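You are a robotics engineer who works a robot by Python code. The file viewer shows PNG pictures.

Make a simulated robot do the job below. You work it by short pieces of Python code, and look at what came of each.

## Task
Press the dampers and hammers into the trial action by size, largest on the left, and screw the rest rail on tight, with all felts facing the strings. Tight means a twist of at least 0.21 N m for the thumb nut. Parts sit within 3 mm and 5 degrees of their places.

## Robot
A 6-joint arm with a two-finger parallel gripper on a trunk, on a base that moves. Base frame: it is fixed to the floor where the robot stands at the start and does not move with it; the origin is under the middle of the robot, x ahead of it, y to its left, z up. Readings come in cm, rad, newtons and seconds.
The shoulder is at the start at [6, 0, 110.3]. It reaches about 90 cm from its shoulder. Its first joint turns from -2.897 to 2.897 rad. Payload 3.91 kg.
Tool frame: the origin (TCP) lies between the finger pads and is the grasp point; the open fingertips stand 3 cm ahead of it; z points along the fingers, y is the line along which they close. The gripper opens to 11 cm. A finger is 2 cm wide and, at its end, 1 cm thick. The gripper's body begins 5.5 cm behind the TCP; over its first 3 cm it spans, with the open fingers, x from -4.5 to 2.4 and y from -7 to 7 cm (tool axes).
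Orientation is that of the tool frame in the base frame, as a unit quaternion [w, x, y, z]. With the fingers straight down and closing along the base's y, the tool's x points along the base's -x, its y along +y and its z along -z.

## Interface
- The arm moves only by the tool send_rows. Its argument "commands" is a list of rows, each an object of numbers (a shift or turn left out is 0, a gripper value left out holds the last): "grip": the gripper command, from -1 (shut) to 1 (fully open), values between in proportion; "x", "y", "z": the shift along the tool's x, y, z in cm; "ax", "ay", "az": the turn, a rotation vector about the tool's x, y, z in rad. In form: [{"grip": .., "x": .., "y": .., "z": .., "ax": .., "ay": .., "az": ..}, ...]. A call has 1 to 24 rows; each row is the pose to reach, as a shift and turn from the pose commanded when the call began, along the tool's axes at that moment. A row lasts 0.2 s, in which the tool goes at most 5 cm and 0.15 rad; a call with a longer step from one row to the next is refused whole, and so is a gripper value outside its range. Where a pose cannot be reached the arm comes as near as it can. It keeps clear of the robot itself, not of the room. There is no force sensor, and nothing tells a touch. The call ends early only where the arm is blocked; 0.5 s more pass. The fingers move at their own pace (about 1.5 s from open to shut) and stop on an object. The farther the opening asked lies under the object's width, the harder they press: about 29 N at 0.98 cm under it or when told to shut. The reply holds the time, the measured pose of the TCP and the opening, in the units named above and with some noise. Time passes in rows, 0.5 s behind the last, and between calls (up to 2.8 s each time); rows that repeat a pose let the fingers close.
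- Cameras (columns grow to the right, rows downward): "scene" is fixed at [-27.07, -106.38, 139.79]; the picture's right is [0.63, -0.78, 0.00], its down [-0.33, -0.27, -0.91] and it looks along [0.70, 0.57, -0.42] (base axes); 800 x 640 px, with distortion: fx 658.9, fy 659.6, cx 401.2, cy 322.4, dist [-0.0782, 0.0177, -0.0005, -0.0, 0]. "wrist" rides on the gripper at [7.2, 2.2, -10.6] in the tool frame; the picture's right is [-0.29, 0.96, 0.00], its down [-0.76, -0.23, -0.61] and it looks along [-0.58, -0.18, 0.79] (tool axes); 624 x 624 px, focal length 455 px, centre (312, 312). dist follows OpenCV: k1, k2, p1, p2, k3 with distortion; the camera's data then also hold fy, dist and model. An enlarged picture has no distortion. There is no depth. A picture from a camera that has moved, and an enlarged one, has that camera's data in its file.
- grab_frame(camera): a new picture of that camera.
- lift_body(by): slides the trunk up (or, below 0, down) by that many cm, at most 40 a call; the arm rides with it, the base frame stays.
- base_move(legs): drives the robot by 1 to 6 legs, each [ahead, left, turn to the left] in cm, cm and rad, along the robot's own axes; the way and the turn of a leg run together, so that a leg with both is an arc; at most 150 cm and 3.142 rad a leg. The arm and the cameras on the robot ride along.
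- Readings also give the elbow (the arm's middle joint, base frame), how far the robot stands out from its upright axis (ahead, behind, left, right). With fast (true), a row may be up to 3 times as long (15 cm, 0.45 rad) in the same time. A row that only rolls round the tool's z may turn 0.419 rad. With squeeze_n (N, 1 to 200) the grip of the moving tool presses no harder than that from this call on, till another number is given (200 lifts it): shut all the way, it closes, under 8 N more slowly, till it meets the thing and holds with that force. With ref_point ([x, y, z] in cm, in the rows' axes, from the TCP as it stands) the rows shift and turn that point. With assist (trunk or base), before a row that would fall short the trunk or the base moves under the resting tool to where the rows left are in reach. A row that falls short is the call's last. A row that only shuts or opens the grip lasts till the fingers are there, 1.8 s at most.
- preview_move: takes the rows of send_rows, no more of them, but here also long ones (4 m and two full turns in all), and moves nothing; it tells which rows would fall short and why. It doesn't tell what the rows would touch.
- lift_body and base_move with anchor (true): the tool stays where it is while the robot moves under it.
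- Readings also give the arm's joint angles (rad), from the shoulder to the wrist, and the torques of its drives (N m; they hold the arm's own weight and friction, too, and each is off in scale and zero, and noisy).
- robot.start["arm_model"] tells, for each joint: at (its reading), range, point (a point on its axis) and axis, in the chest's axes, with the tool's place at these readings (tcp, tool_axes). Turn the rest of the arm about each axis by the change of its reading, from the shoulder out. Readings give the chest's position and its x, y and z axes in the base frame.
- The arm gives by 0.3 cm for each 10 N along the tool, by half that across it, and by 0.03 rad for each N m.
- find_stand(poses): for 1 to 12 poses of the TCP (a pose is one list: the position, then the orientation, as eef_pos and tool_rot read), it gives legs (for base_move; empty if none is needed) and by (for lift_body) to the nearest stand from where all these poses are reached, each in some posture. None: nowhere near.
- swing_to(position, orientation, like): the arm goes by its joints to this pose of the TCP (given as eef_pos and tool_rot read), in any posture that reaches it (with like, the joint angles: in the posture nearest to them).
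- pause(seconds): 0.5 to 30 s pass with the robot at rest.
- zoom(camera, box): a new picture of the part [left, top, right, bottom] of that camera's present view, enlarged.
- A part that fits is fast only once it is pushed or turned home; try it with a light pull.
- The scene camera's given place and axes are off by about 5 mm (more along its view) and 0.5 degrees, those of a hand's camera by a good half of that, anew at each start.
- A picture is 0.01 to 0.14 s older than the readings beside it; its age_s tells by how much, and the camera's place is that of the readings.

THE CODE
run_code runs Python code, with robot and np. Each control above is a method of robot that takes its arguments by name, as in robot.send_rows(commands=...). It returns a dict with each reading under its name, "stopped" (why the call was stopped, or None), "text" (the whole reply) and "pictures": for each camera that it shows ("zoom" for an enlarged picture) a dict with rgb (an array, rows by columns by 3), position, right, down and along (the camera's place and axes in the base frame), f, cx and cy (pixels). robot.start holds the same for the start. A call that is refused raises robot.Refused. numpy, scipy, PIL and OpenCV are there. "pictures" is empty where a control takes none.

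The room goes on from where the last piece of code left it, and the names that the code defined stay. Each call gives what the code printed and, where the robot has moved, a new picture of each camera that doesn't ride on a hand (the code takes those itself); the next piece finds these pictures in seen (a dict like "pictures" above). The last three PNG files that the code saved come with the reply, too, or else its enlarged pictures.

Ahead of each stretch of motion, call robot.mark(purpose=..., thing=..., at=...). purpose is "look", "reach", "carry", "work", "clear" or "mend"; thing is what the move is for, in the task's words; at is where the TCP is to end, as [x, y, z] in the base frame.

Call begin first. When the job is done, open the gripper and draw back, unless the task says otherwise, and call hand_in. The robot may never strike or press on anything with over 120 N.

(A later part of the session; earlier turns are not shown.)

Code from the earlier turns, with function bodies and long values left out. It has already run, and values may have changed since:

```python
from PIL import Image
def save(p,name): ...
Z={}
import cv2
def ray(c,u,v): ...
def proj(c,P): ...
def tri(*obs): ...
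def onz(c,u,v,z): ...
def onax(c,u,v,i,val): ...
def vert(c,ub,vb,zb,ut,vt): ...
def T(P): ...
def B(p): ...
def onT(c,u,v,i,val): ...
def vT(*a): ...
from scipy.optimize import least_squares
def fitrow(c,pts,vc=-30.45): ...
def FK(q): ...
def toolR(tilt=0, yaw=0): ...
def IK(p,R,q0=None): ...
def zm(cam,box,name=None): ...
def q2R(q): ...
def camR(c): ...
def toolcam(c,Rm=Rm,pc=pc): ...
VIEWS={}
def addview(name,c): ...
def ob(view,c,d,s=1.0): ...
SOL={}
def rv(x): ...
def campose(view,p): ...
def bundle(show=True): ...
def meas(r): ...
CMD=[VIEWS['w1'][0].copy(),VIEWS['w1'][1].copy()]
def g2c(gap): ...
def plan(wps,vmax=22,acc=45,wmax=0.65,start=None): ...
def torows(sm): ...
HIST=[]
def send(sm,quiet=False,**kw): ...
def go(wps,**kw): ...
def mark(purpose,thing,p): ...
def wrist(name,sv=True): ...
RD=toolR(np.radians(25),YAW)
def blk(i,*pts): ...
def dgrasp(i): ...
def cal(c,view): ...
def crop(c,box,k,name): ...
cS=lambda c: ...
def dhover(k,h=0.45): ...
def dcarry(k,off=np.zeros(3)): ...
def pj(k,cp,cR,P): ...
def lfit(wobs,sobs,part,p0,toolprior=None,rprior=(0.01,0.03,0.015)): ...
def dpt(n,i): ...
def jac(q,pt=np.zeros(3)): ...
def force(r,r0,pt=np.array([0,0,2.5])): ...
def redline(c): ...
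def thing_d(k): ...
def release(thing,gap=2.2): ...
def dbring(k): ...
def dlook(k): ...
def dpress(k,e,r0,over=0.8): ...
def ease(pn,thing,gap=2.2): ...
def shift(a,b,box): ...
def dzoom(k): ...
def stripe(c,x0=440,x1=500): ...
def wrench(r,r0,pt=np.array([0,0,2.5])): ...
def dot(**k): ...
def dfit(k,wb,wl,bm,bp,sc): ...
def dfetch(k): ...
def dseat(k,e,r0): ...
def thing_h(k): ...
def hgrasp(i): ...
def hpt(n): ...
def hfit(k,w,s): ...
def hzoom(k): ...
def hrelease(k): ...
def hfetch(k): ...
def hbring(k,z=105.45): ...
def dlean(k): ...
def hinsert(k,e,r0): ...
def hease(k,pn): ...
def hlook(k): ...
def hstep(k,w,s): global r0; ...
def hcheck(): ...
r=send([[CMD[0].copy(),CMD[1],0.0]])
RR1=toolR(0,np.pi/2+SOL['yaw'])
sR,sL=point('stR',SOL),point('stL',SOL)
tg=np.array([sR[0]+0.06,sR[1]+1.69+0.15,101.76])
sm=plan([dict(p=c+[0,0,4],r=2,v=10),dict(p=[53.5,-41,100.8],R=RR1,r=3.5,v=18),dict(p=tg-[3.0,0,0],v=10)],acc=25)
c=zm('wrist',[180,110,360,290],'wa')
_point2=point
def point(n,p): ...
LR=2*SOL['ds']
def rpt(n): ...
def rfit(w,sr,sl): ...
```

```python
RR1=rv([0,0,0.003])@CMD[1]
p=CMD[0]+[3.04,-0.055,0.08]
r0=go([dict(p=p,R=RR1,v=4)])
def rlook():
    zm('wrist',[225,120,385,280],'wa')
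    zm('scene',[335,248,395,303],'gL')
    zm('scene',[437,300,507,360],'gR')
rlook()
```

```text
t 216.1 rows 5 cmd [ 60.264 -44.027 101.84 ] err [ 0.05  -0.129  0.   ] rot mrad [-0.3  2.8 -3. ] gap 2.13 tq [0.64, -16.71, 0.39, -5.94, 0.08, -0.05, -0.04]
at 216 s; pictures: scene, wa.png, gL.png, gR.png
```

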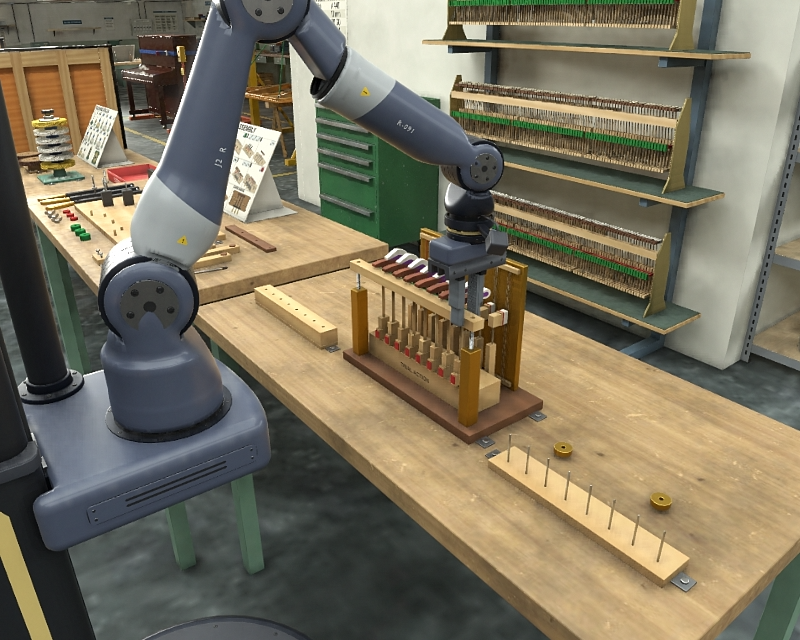

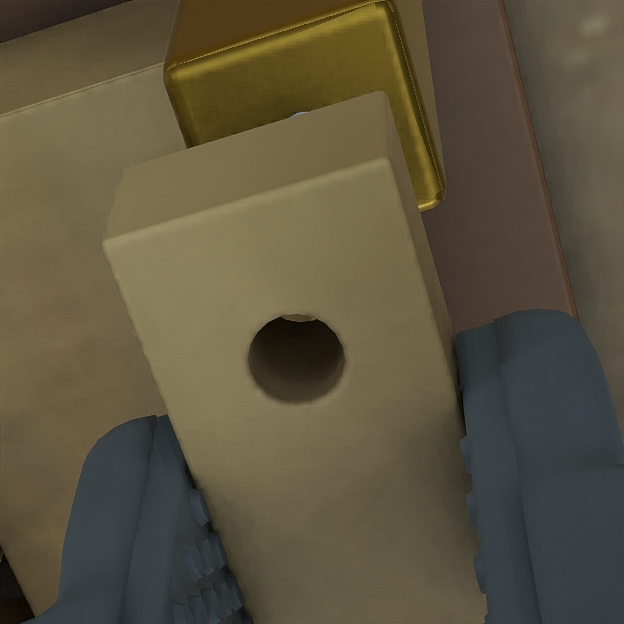

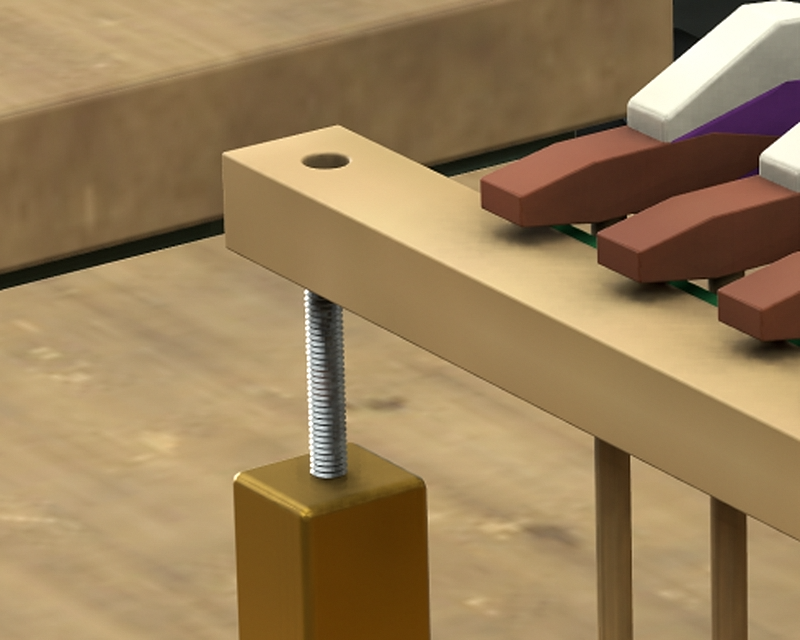

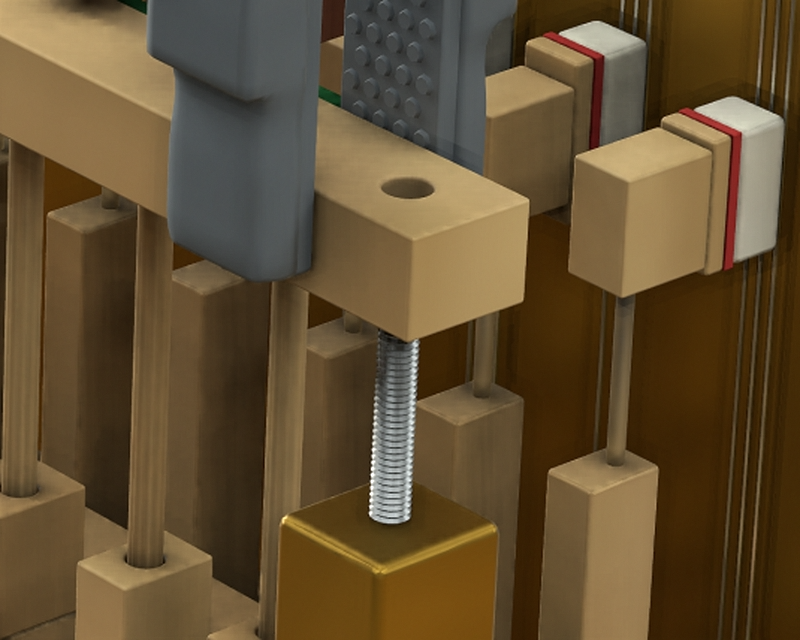

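```python
e=rfit({'sbR':(301,141),'.hR':(296.5,359),'.Rft':(103,243),'.Rnt':(388,158),'.Rfb':(125,168),'.Rnb':(384,90)},
 {'|stR':(397,350),'sbR':(390,514),'.hR':(408,187),'.Rnt':(414,239),'.Rft':(529,198),'.Rnb':(409,342),'.Rfb':(523,300)},
 {'|stL':(323.5,310),'sbL':(328.5,472),'.hL':(326,160),'.Lnt':(222,154),'.Lft':(338,125),'.Lnb':(227,247)})
```

```text
res [1.6, 0.5, 0.2, -1.4, -0.3, -0.8, 1.0, -0.1, -2.7, 1.5, 0.5, 0.4, -0.5, 0.0, -0.8, 1.3, -0.4, 1.3, -1.7, 0.5, 1.0, 1.7, -2.1, -2.5, 0.9, -1.3, -1.1, 0.0, 0.8, 0.1, 0.5, 1.9, 0.1, -0.3, 1.3, 0.9, -2.1, -2.2]
tool-cmd [-0.145 -0.256  0.131] [3.7 1.5 0.7] part-target [-0.051 -0.094  1.716] +- [0.021 0.021 0.024] rot [ 3.  2. -3.] in tool [ 1.63  -0.002  1.928]
right [-0.051 -0.094  1.716] left [ 0.052 -0.095  1.797]
at 216 s; pictures: none, as the robot has not moved
```

```python
RR1=rv([0,0,0.002])@CMD[1];p=CMD[0]+[0.02,0.05,0];ZR=CMD[0][2]-(1.716-1.5)-3.38
r=go([dict(p=p-[0,0,0.12],R=RR1,v=1,r=0.04),dict(p=p-[0,0,1.3],v=2)]);F=force(r,r0);print(F,wrench(r,r0),ZR)
rlook()
```

```text
t 217.1 rows 4 cmd [ 60.284 -43.977 100.54 ] err [-0.076 -0.081  0.09 ] rot mrad [-0.3  2.8 -5. ] gap 2.13 tq [0.5, -16.54, 0.24, -5.83, 0.09, -0.05, -0.04]
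[-0.07  -0.272  0.392] [-0.07  -0.318  0.4    0.061 -0.013 -0.   ] 98.24400000000001
at 217 s; pictures: scene, wa.png, gL.png, gR.png
```

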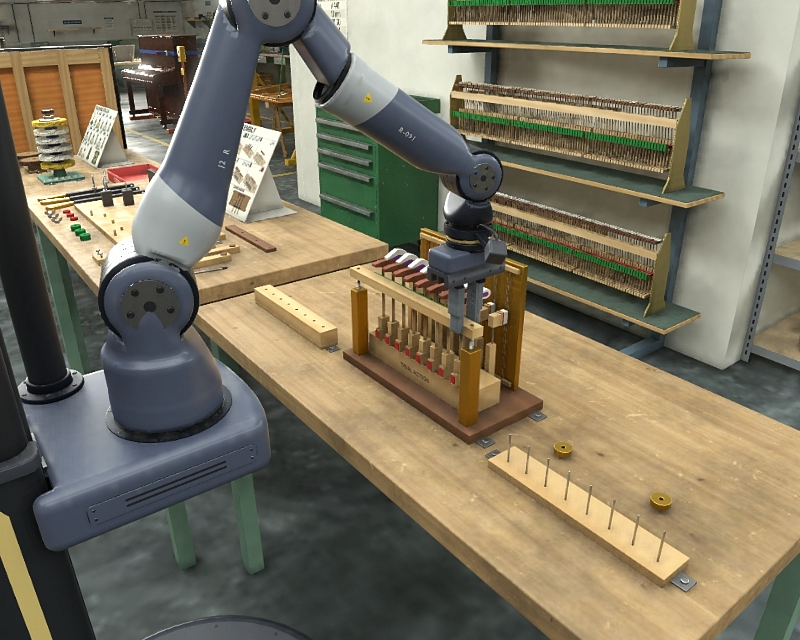

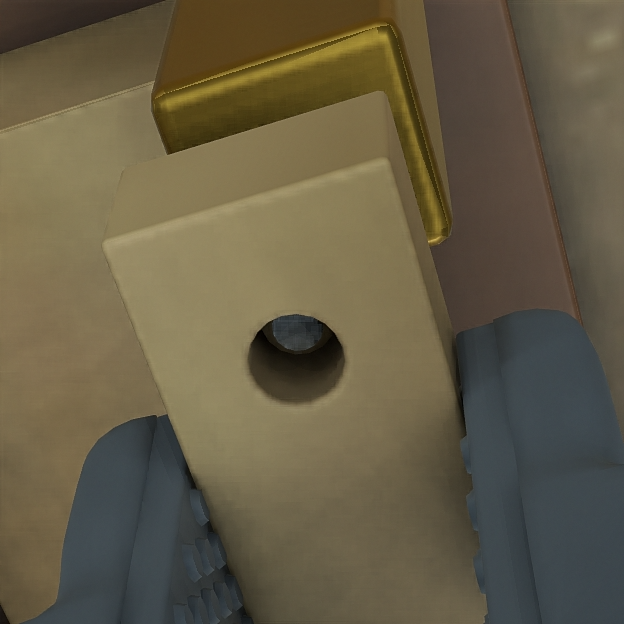

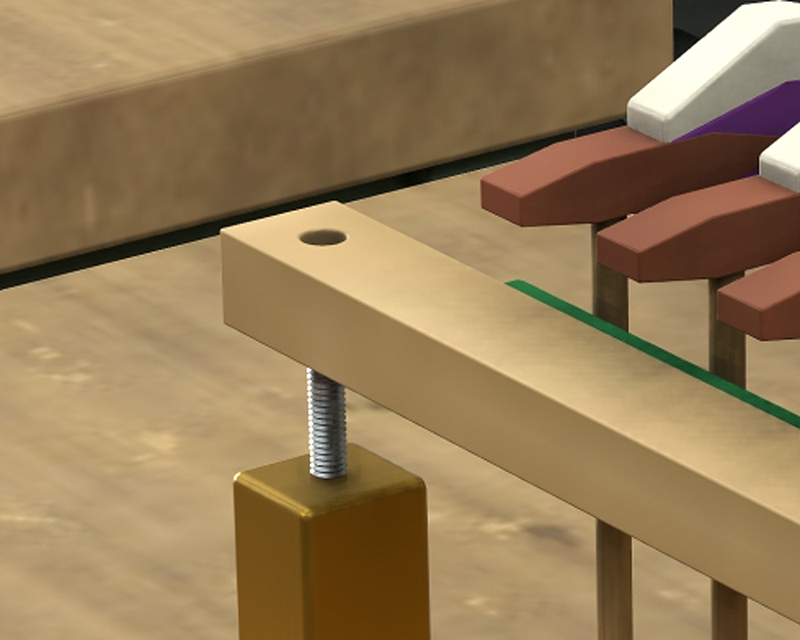

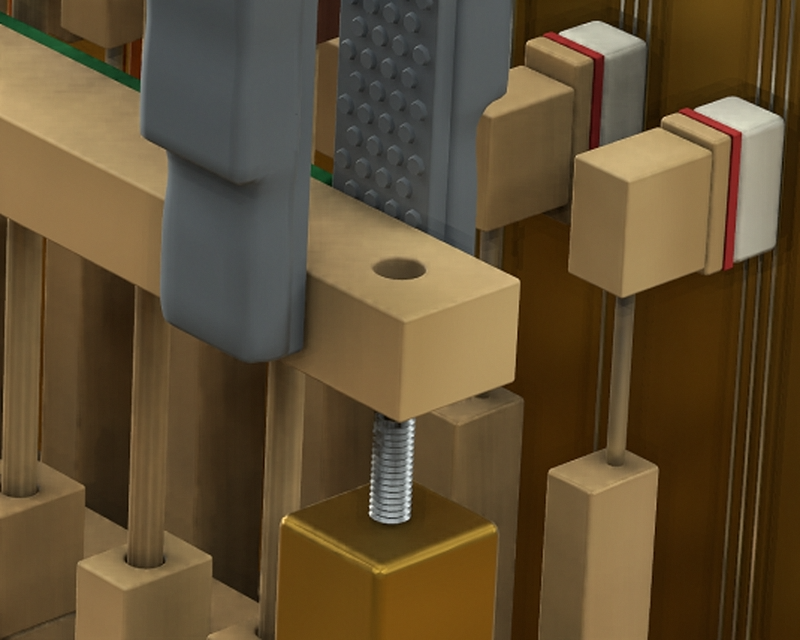

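```python
r=go([dict(p=[CMD[0][0],CMD[0][1],ZR-0.12],v=3)]);F=force(r,r0);print(F,wrench(r,r0))
assert F[2]<10
mark('clear','rest rail',CMD[0]+[0,0,4])
send([[CMD[0].copy(),CMD[1],4.0]])
zm('scene',[335,255,395,310],'gL')
zm('scene',[437,310,507,370],'gR')
zm('scene',[540,430,680,520],'nuts')
n1=zm('scene',[545,433,581,465]);n2=zm('scene',[643,485,679,517]);Z['n1']=n1;Z['n2']=n2
Image.fromarray(np.concatenate([n1['rgb'],n2['rgb']],1)).save('nuts.png')
```

```text
t 218.3 rows 5 cmd [ 60.284 -43.977  98.124] err [-0.023 -0.13   0.206] rot mrad [-0.3  2.8 -5. ] gap 2.13 tq [0.85, -14.87, 0.38, -6.06, 0.04, -0.44, -0.03]
[-2.39   1.202  4.964] [-3.319  1.507  4.44  -0.177 -0.41   0.01 ]
t 219.1 rows 1 cmd [ 60.284 -43.977  98.124] err [ 0.042 -0.228 -0.044] rot mrad [-0.3  2.8  3.4] gap 4.02 tq [0.73, -16.56, 0.14, -5.64, -0.01, 0.0, -0.09]
at 219 s; pictures: scene, gL.png, gR.png, nuts.png
```

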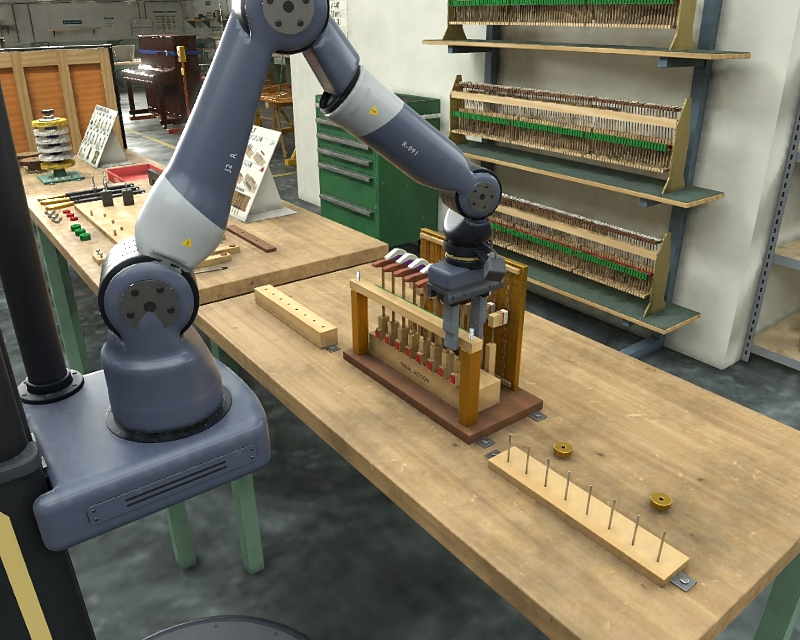

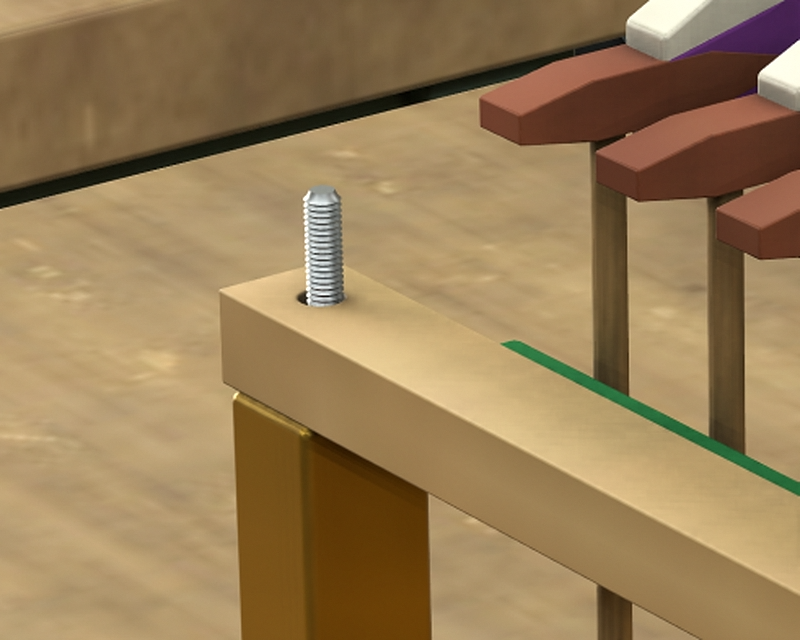

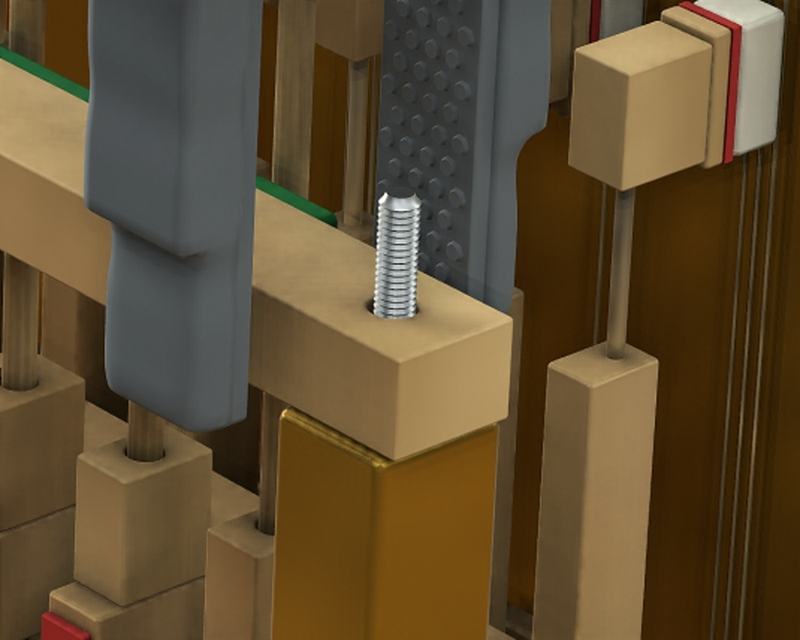

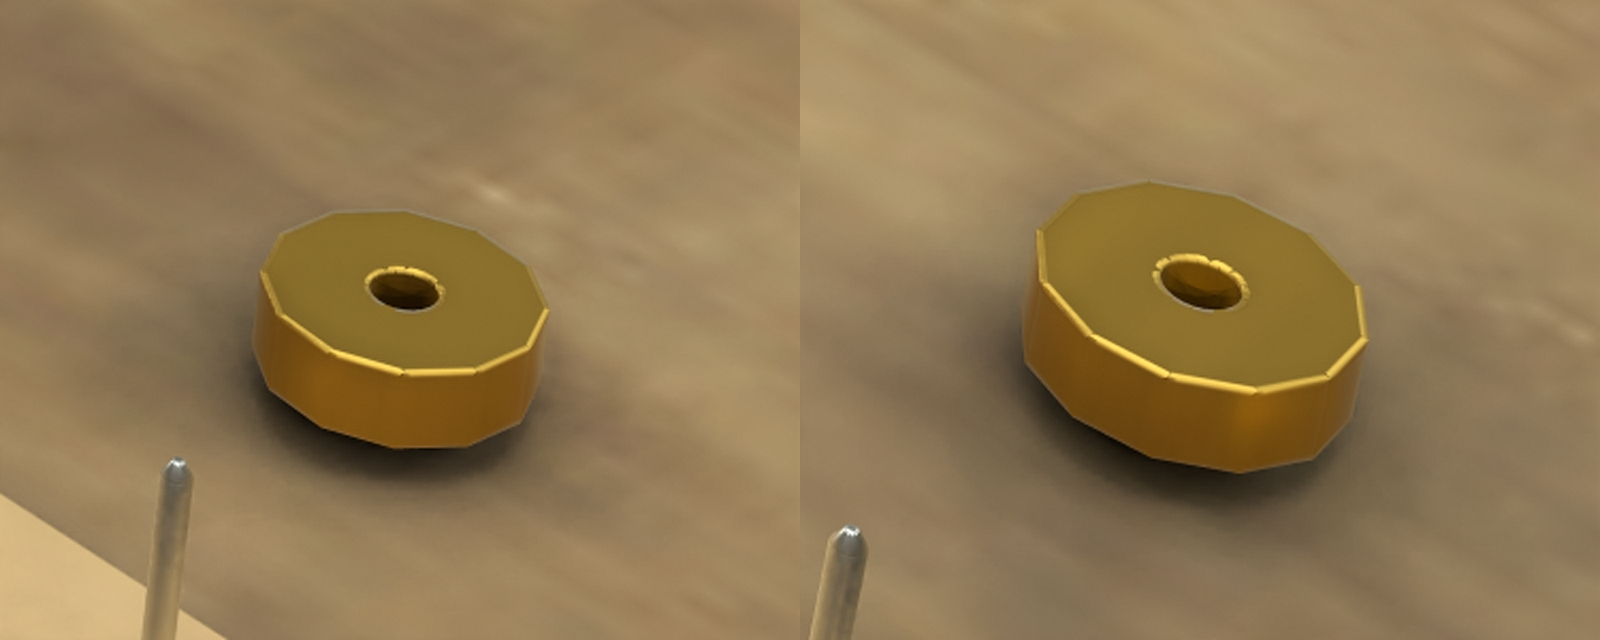

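```python
zn=SOL['nut1'][2];print(SOL['nut1'])
NUT=[]
for c,vs,ce,bt in ((n1,[(404,375),(478,373),(530,348),(549,310),(531,265),(477,230),(405,210),(333,212),(280,234),(260,271),(278,316),(330,353)],(404.5,289),(397,449)),(n2,[(456,393),(529,378),(568,340),(560,285),(511,233),(434,194),(350,180),(277,194),(237,230),(243,284),(290,337),(369,376)],(401.5,283),(442,473))):
    cc=cS(c);P=np.array([onax(cc,*v,2,zn) for v in vs]);m=P.mean(0);d=P-m
    ang=np.angle(np.exp(12j*np.arctan2(d[:,1],d[:,0])).mean())/12
    print(m,onax(cc,*ce,2,zn),'R',np.linalg.norm(d,axis=1).mean(),'vertex angle',np.degrees(ang),'disc bottom',onax(cc,*bt,1,P[0][1]));NUT.append((m,ang))
print(HIST[-1][2]['joint angles'])
ch=T(HIST[-1][2]['chest position']);print(ch)
for nm,p_,yw in [('n1',NUT[0][0]+[0,0,2.2],np.pi/2),('n2',NUT[1][0]+[0,0,2.2],np.pi/2),('n2up',NUT[1][0]+[0,0,10],np.pi/2),('sR',sR+[0,0,3],2.49),('sL',sL+[0,0,3],3.1)]:
    print(nm,IK(p_-ch,toolR(0,yw),[0.3,0.7,0,1.4,0,1,-1.9]))
```

```text
[ 67.513 -59.321  81.413]
[ 67.505 -59.314  81.413] [ 67.53  -59.295  81.413] R 1.4006329481511848 vertex angle 9.522647472455668 disc bottom [ 66.449 -60.22   80.52 ]
[ 68.659 -75.48   81.413] [ 68.677 -75.468  81.413] R 1.3915957134224721 vertex angle -8.62362497689719 disc bottom [ 67.829 -76.568  80.503]
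[0.3, 0.616, 0.0, 1.618, 0.0, 0.908, -1.869]
[ 13.072 -31.366 110.29 ]
n1 (array([ 0.522,  1.151,  0.   ,  1.114, -0.001,  0.877, -2.092]), np.float64(2.6978938323779752e-14))
n2 (array([ 0.726,  1.437,  0.   ,  0.473, -0.001,  1.231, -2.296]), np.float64(3.3026834591193246e-14))
n2up (array([ 0.726,  1.308, -0.   ,  0.497, -0.001,  1.336, -2.296]), np.float64(2.2789317676063798e-14))
sR (array([ 0.336,  0.567,  0.   ,  1.579, -0.001,  0.995, -2.825]), np.float64(1.0941960984621895e-13))
sL (array([-0.365,  0.583, -0.   ,  1.555, -0.001,  1.005, -2.734]), np.float64(2.2717697810356065e-11))
at 219 s; pictures: none, as the robot has not moved
```

```python
ps1=NUT[0][1]+np.radians(15+90);RN=toolR(0,ps1)
g=np.array([NUT[0][0][0],NUT[0][0][1],83.38])-np.array([-0.03,-0.12,0.05]);c=CMD[0].copy()
mark('reach','thumb nut',g)
sm=plan([dict(p=c+[0,0,5.2],r=1.4,v=14),dict(p=[66.5,-57.5,99],R=RN,r=5),dict(p=g+[0,0,4],r=2),dict(p=g,v=7)])
r=send(sm)
zm('wrist',[215,150,415,350],'wa')
zm('scene',[535,425,595,475],'ga')
```

```text
t 222.2 rows 13 cmd [ 67.535 -59.194  83.33 ] err [ 0.096 -0.363 -0.05 ] rot mrad [ 0.  -4.5  1.9] gap 4.02 tq [0.81, -24.12, 0.25, -4.99, -0.04, -0.14, -0.06]
at 222 s; pictures: scene, wa.png, ga.png
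```

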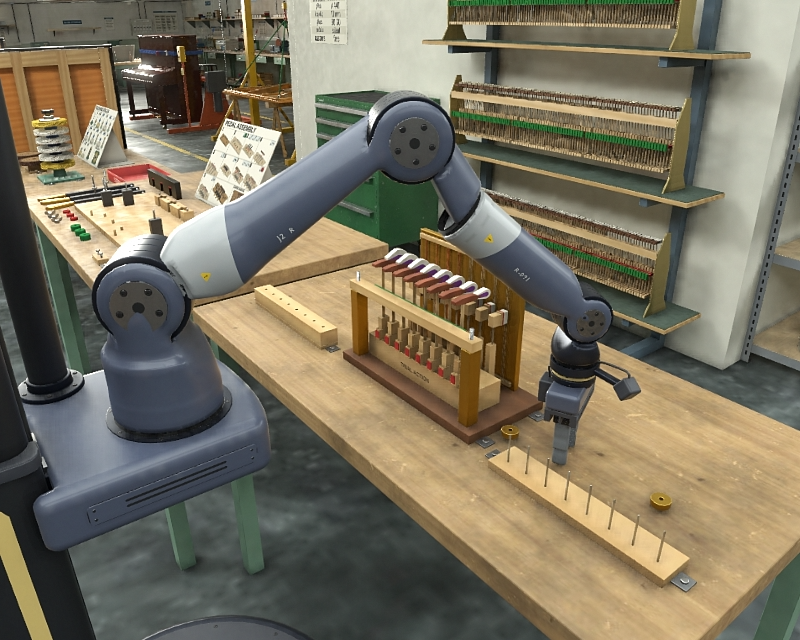

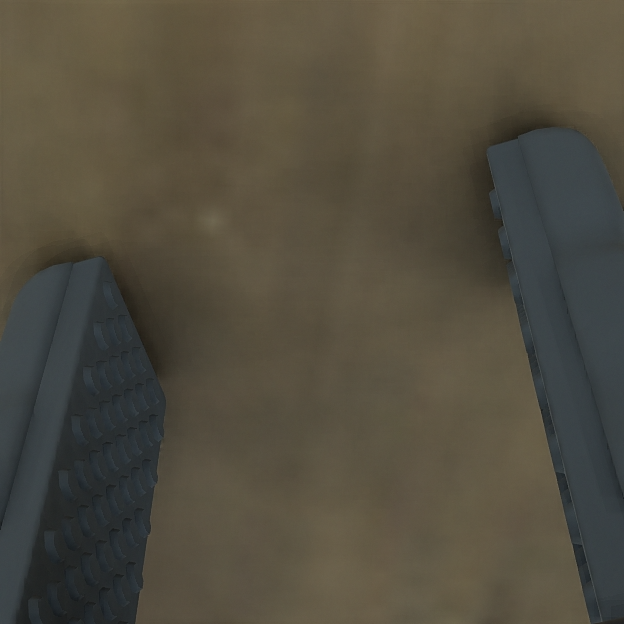

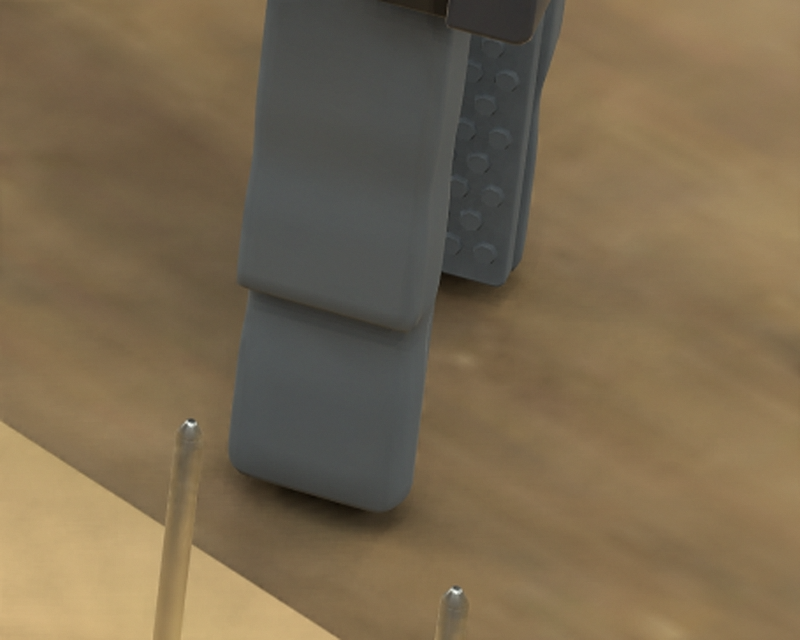

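```python
c=zm('scene',[470,400,550,470],'ga')
print(np.array([s[0] for s in sm]));print(r['text'])
wrist('w11')
```

```text
[[ 60.284 -43.977  98.956]
 [ 60.284 -43.977 101.329]
 [ 60.79  -45.078 102.968]
 [ 62.393 -48.566 101.857]
 [ 64.09  -52.256 100.677]
 [ 65.675 -55.679  99.041]
 [ 66.72  -57.822  95.786]
 [ 67.151 -58.566  91.661]
 [ 67.425 -59.014  88.485]
 [ 67.51  -59.154  86.822]
 [ 67.535 -59.194  85.477]
 [ 67.535 -59.194  84.131]
 [ 67.535 -59.194  83.33 ]]
t: 222.2
eef_pos: [51.73, -73.79, 83.28]
tool_rot: [-0.001, 0.772, -0.636, 0.002]
finger_gap: 4.02
joint angles: [0.525, 1.155, 0.0, 1.112, 0.002, 0.871, -2.527]
joint torques: [0.81, -24.12, 0.25, -4.99, -0.04, -0.14, -0.06]
elbow: [34.17, -57.08, 127.8]
joints allow a turn about the tool's z of: [5.411, -0.349]
trunk travel left (down, up): [-54.3, 4.7]
robot x, y, heading: [5.15, -33.52, -0.238]
stands out: [60.7, 29.6, 29.6, 38.0]
chest position: [5.45, -33.53, 110.41]
chest axes: [[0.972, -0.235, -0.001], [0.235, 0.972, 0.0003], [0.0009, -0.0005, 1.0]]
w11 cam-derived err [ 0.105 -0.243 -0.118] [-0.6 -3.3  2.9]
at 222 s; pictures: ga.png, w11.png
```

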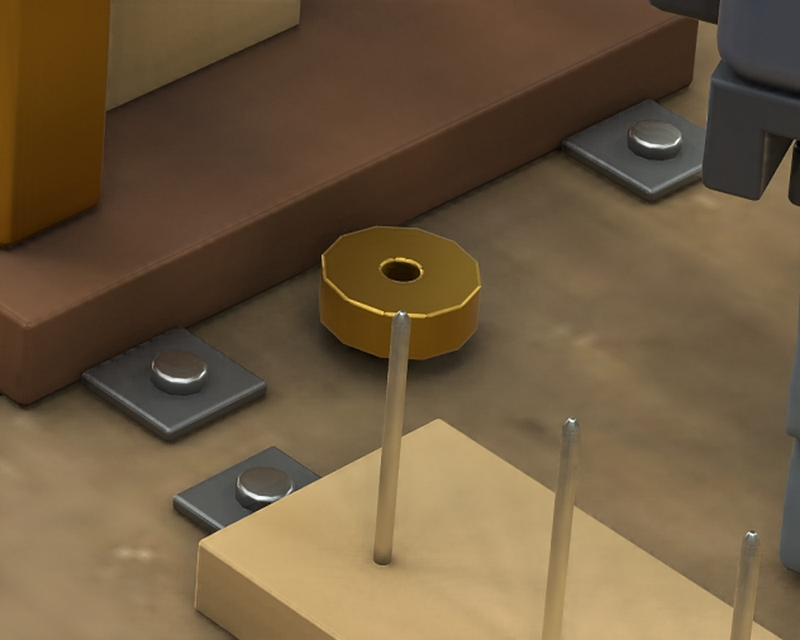

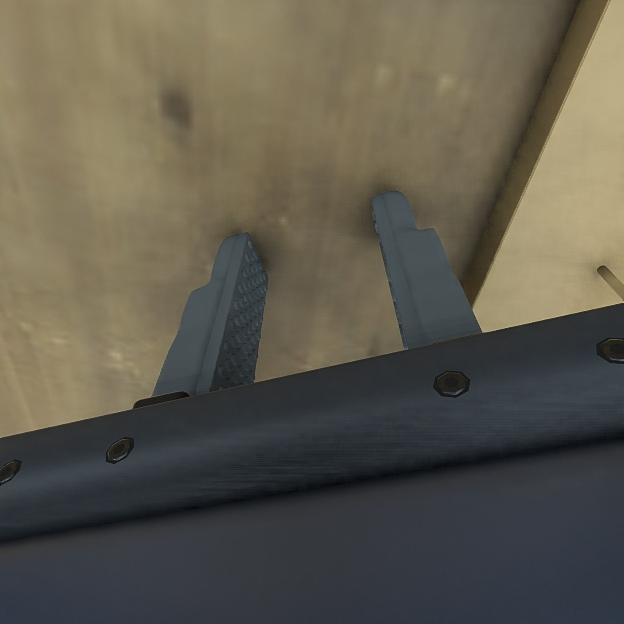

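```python
c=zm('scene',[535,425,595,475]);cc=cS(c);im=c['rgb'].copy()
m,ang=NUT[0]
for z in (81.41,80.51):
    P=[proj(cc,[m[0]+1.4*np.cos(ang+i*np.pi/6),m[1]+1.4*np.sin(ang+i*np.pi/6),z]) for i in range(12)]
    cv2.polylines(im,[np.array(P).astype(np.int32)],True,(255,255,0),1)
for sy in (1,-1):
    P=[proj(cc,CMD[0]+[-0.03,-0.12,0.05]+CMD[1]@[x,sy*y,3]) for x,y in ((1,2),(-1,2),(-1,3),(1,3))]
    cv2.polylines(im,[np.array(P).astype(np.int32)],True,(255,0,0),1)
Image.fromarray(im).save('ov.png')
cc=cS(Z['ga'])
vs=[(427,315),(463,304),(482,281),(475,258),(451,238),(414,227),(375,227),(340,235),(321,255),(323,280),(349,302),(386,315)]
P=np.array([onax(cc,*v,2,zn) for v in vs]);m=P.mean(0);d=P-m;ang=np.angle(np.exp(12j*np.arctan2(d[:,1],d[:,0])).mean())/12
print(m,onax(cc,401,271,2,zn),np.linalg.norm(d,axis=1).mean(),np.degrees(ang))
print('plate',onax(cc,22,404,2,80.02),onax(cc,692,86,2,80.02),'tabs',[onax(cc,*p_,2,80.2) for p_ in ((178,330),(265,383),(168,437),(565,143),(652,195))],'rack',onax(cc,438,420,2,81.34),onax(cc,199,543,2,81.34))
```

```text
[ 64.575 -51.053  81.413] [ 64.549 -51.091  81.413] 1.401281388239701 4.70803642169588
plate [ 58.045 -48.565  80.02 ] [ 74.883 -48.746  80.02 ] tabs [array([ 61.521, -48.787,  80.2  ]), array([ 61.597, -50.839,  80.2  ]), array([ 59.178, -50.955,  80.2  ]), array([ 71.324, -48.816,  80.2  ]), array([ 71.287, -50.951,  80.2  ])] rack [ 61.926 -54.469  81.34 ] [ 56.385 -54.467  81.34 ]
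at 222 s; pictures: ov.png
```

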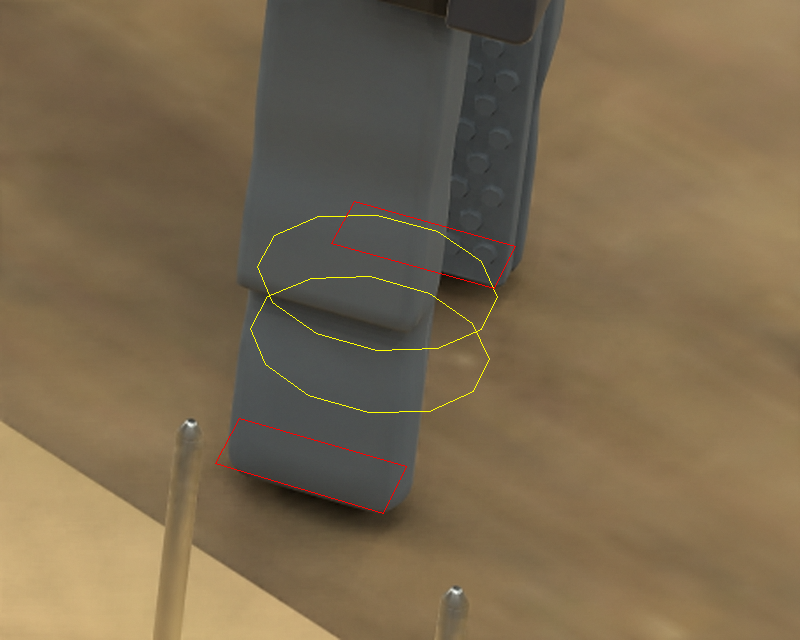

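```python
c=zm('scene',[510,300,650,470],'ga');cc=cS(c);im=c['rgb'].copy()
def drawbox(im,cc,p,R,lo,hi,col):
    import itertools
    V_=[np.array(v) for v in itertools.product(*zip(lo,hi))]
    for i in range(8):
        for j in range(i):
            if (V_[i]!=V_[j]).sum()==1:
                a,b=proj(cc,p+R@V_[i]),proj(cc,p+R@V_[j]);cv2.line(im,tuple(int(x) for x in a),tuple(int(x) for x in b),col,1)
drawbox(im,cc,CMD[0]+[0.05,-0.2,0],CMD[1],(-2.4,-7,-10),(2.4,7,-5.5),(255,0,0))
drawbox(im,cc,CMD[0]+[0.05,-0.2,0],CMD[1],(-4.5,-2,-10),(-2.4,2,-5.5),(0,255,255))
Image.fromarray(im).save('ov.png')
im=Z['g2']['rgb'].copy();cc=cS(Z['g2']);t2=VIEWS['w2'][0]+SOL['w2'][:3]
drawbox(im,cc,t2,RD,(-2.4,-7,-10),(2.4,7,-5.5),(255,0,0));drawbox(im,cc,t2,RD,(-4.5,-2,-10),(-2.4,2,-5.5),(0,255,255));Image.fromarray(im).save('ov2.png')
```

```text
at 222 s; pictures: ga.png, ov.png, ov2.png
```

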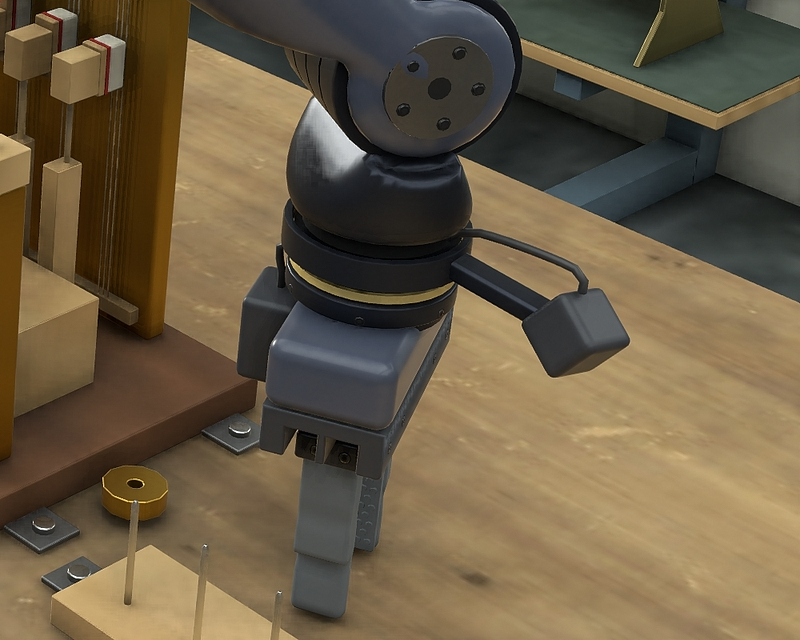

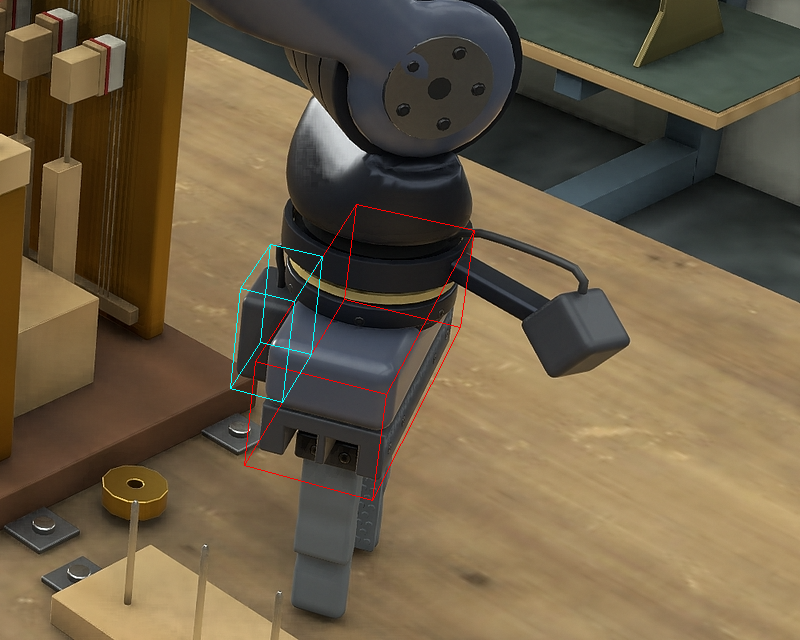

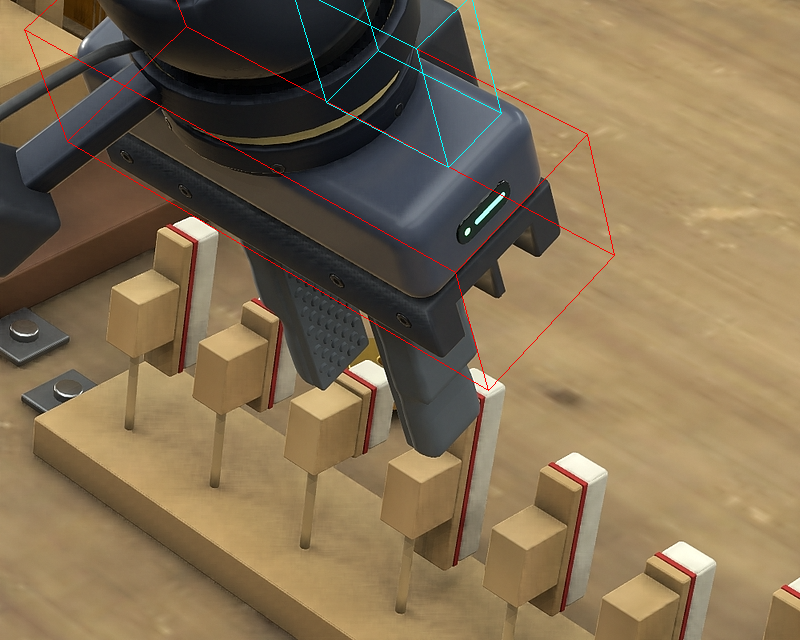

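```python
NUT[0]=(m,ang)
ps1=np.radians(81);RN=toolR(0,ps1)
OFFN=np.array([0.03,-0.2,0.0])
g=np.array([m[0],m[1],83.42])-OFFN;c=CMD[0].copy()
mark('mend','thumb nut',g)
r=go([dict(p=c+[0,0,2.4],r=1.2,v=7),dict(p=g+[0,-3,2.2],R=RN,r=1,v=9),dict(p=g+[0,0,1.7],v=5)],acc=20)
zm('wrist',[215,110,415,310],'wa')
zm('scene',[480,395,550,455],'ga')
```

```text
t 226.2 rows 18 cmd [ 64.545 -50.853  85.12 ] err [ 0.017 -0.064  0.03 ] rot mrad [-4.4  4.1 -2.6] gap 4.02 tq [0.88, -20.53, 0.22, -4.38, 0.03, -0.07, -0.11]
at 226 s; pictures: scene, wa.png, ga.png
```

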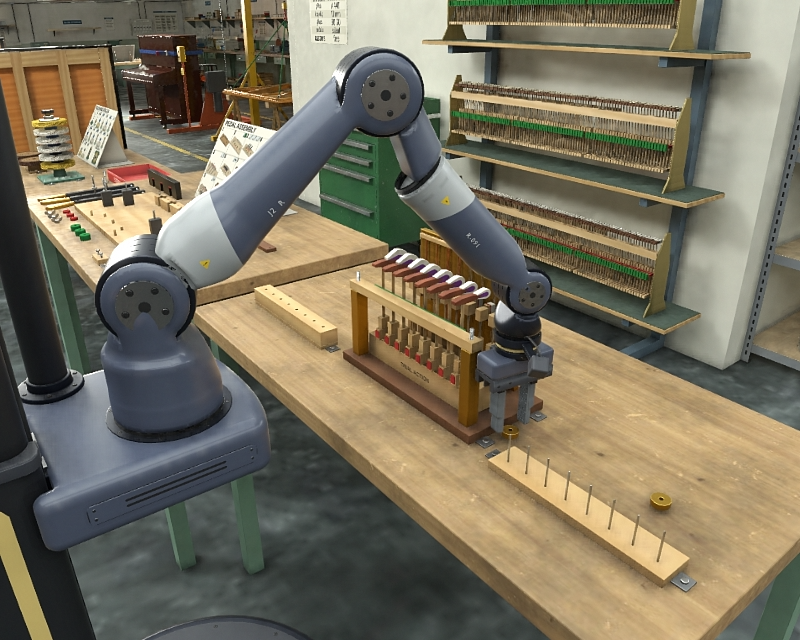

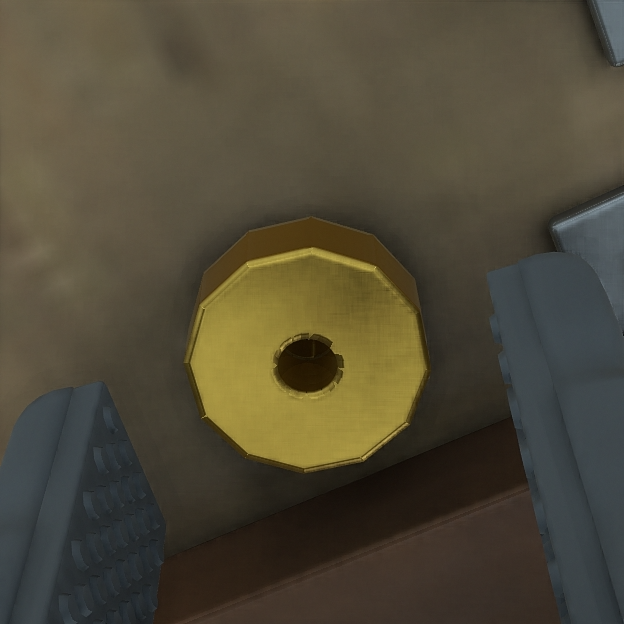

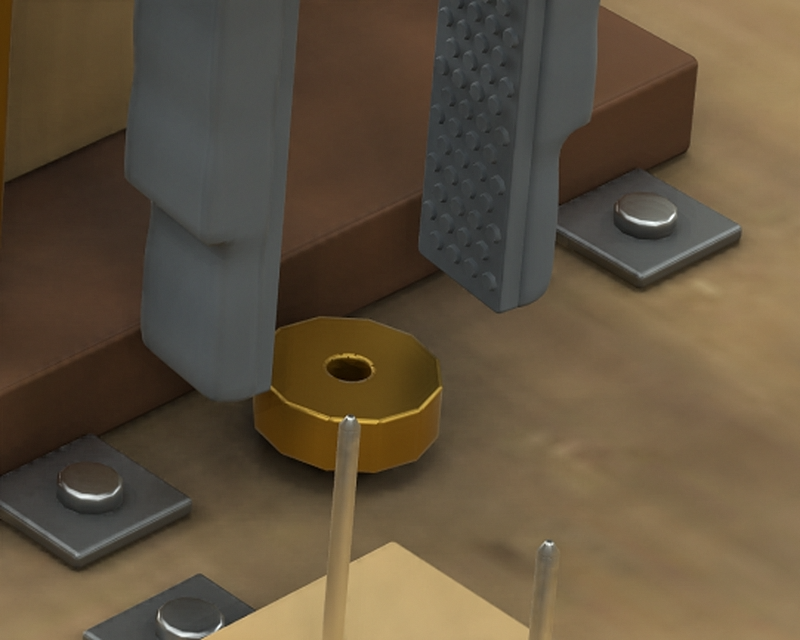

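```python
def nutfit(c,vs,z0,sz=0.08):
    ct=cal(c,'T');vs=np.array(vs,float)
    P=np.array([onax(ct,*v,2,z0) for v in vs]);m=P.mean(0);a=np.arctan2(P[:,1]-m[1],P[:,0]-m[0]);a0=np.angle(np.exp(12j*a).mean())/12;kk=np.round((a-a0)/(np.pi/6))
    def f(x):
        Q=np.stack([x[0]+1.4*np.cos(x[3]+kk*np.pi/6),x[1]+1.4*np.sin(x[3]+kk*np.pi/6),x[2]+0*kk],1)
        return np.concatenate([(proj(ct,Q)-vs).ravel()/1.5,[(x[2]-z0)/sz]])
    r_=least_squares(f,[m[0],m[1],z0,a0]);print('plane',m,np.linalg.norm((P-m)[:,:2],axis=1).mean().round(3),'fit',r_.x[:3],'vertex deg',np.degrees(r_.x[3]).round(1),'rms',np.sqrt((r_.fun**2).mean()).round(2));return r_.x
x=nutfit(Z['wa'],[(312,247),(377,265),(420,313),(429,372),(408,424),(364,461),(305,472),(246,456),(202,418),(185,361),(198,303),(244,262)],3.74)
```

```text
plane [ 0.135 -0.058  3.74 ] 1.387 fit [ 0.089 -0.072  3.833] vertex deg -11.1 rms 0.91
at 226 s; pictures: none, as the robot has not moved
```

```python
g=CMD[0]+CMD[1]@[0.10,-0.05,0];g[2]=83.40
r=send(plan([dict(p=g,v=3)],acc=15)+[[g,RN,0.0]])
zm('wrist',[215,150,415,350],'wa')
zm('scene',[480,405,550,465],'ga')
```

```text
t 227.9 rows 5 cmd [ 64.579 -50.959  83.4  ] err [ 0.116 -0.079  0.1  ] rot mrad [-3.1  5.5 -2.6] gap 2.64 tq [0.86, -21.6, 0.12, -4.62, -0.02, -0.05, -0.08]
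at 228 s; pictures: scene, wa.png, ga.png
```

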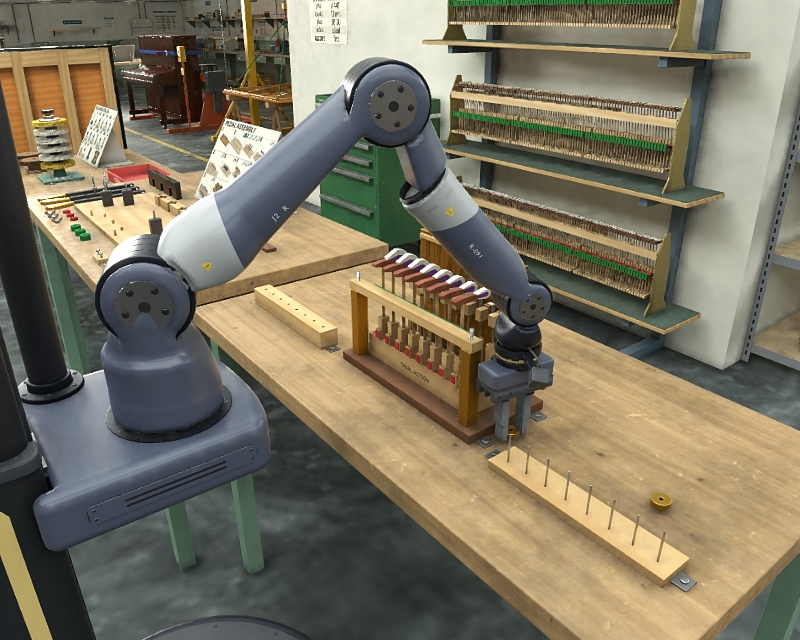

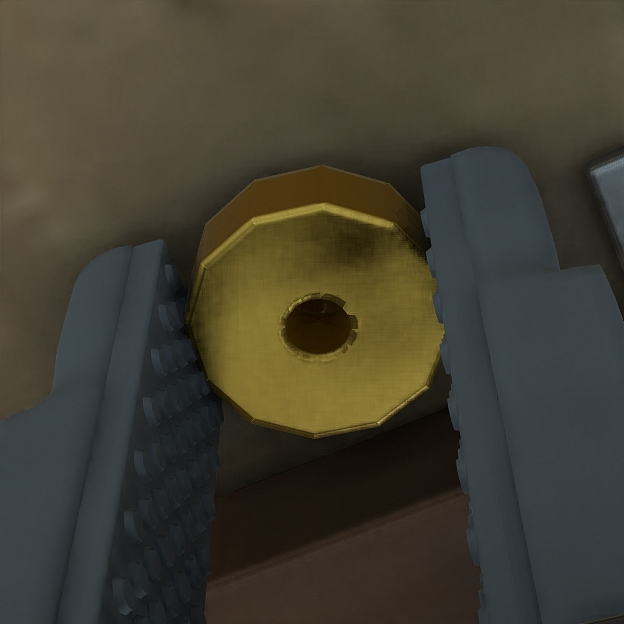

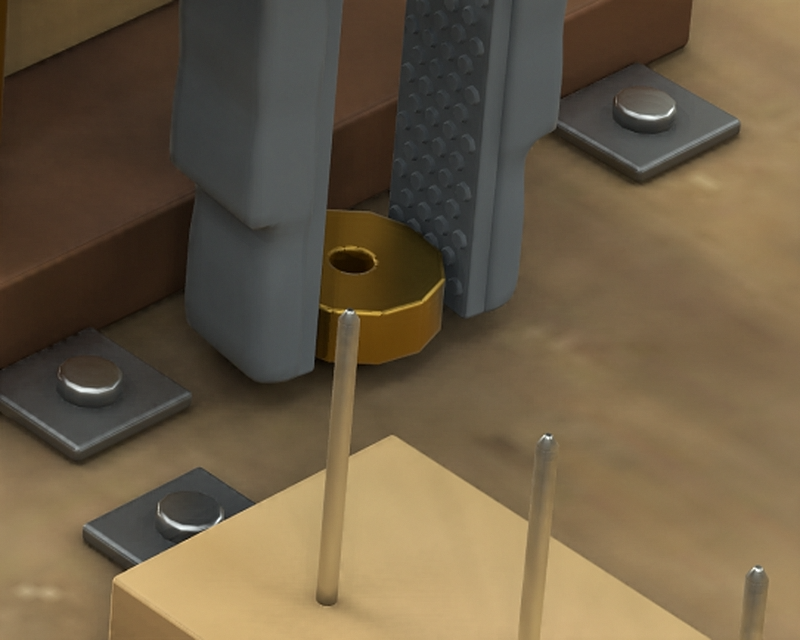

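```python
xn=nutfit(Z['wa'],[(325,203),(394,223),(428,388),(379,426),(315,438),(252,421),(206,378),(187,320),(202,262),(252,217)],2.07)
psR=2.55;RS=toolR(0,psR)
OFFS=np.array([-0.05,-0.17,0.05])
h=sR+[0,0,3.47+0.45]-RS@[xn[0],xn[1],0]-OFFS;c=CMD[0].copy()
mark('carry','thumb nut',h-[0,0,0.6])
sm=plan([dict(p=c+[0,0,2.8],r=1.2,v=8),dict(p=[64.3,-54.5,91],r=3,v=16),dict(p=[63,-52,103.8],R=RS,r=3,v=18),dict(p=h+[0,0,1.5],r=1.2,v=10),dict(p=h,v=4)],acc=25)
print(robot.preview_move(commands=torows(sm))['text'])
r0=send(sm);print(r0['joint angles'])
wrist('w12')
zm('wrist',[215,110,415,310],'wa')
zm('scene',[445,305,500,355],'ga')
```

```text
plane [ 0.008 -0.244  2.07 ] 1.349 fit [-0.221 -0.317  2.474] vertex deg 3.4 rms 9.65
every row is in reach
t 232.7 rows 22 cmd [ 60.22  -46.028 102.19 ] err [ 0.017 -0.235  0.08 ] rot mrad [-2.   0.4  3.7] gap 2.64 tq [1.13, -16.08, 0.0, -6.12, 0.06, -0.14, -0.11]
[0.346, 0.552, 0.0, 1.566, 0.0, 1.021, -2.897]
w12 cam-derived err [ 0.021 -0.01   0.123] [-2.1 -1.   0.8]
at 233 s; pictures: scene, w12.png, wa.png, ga.png
```

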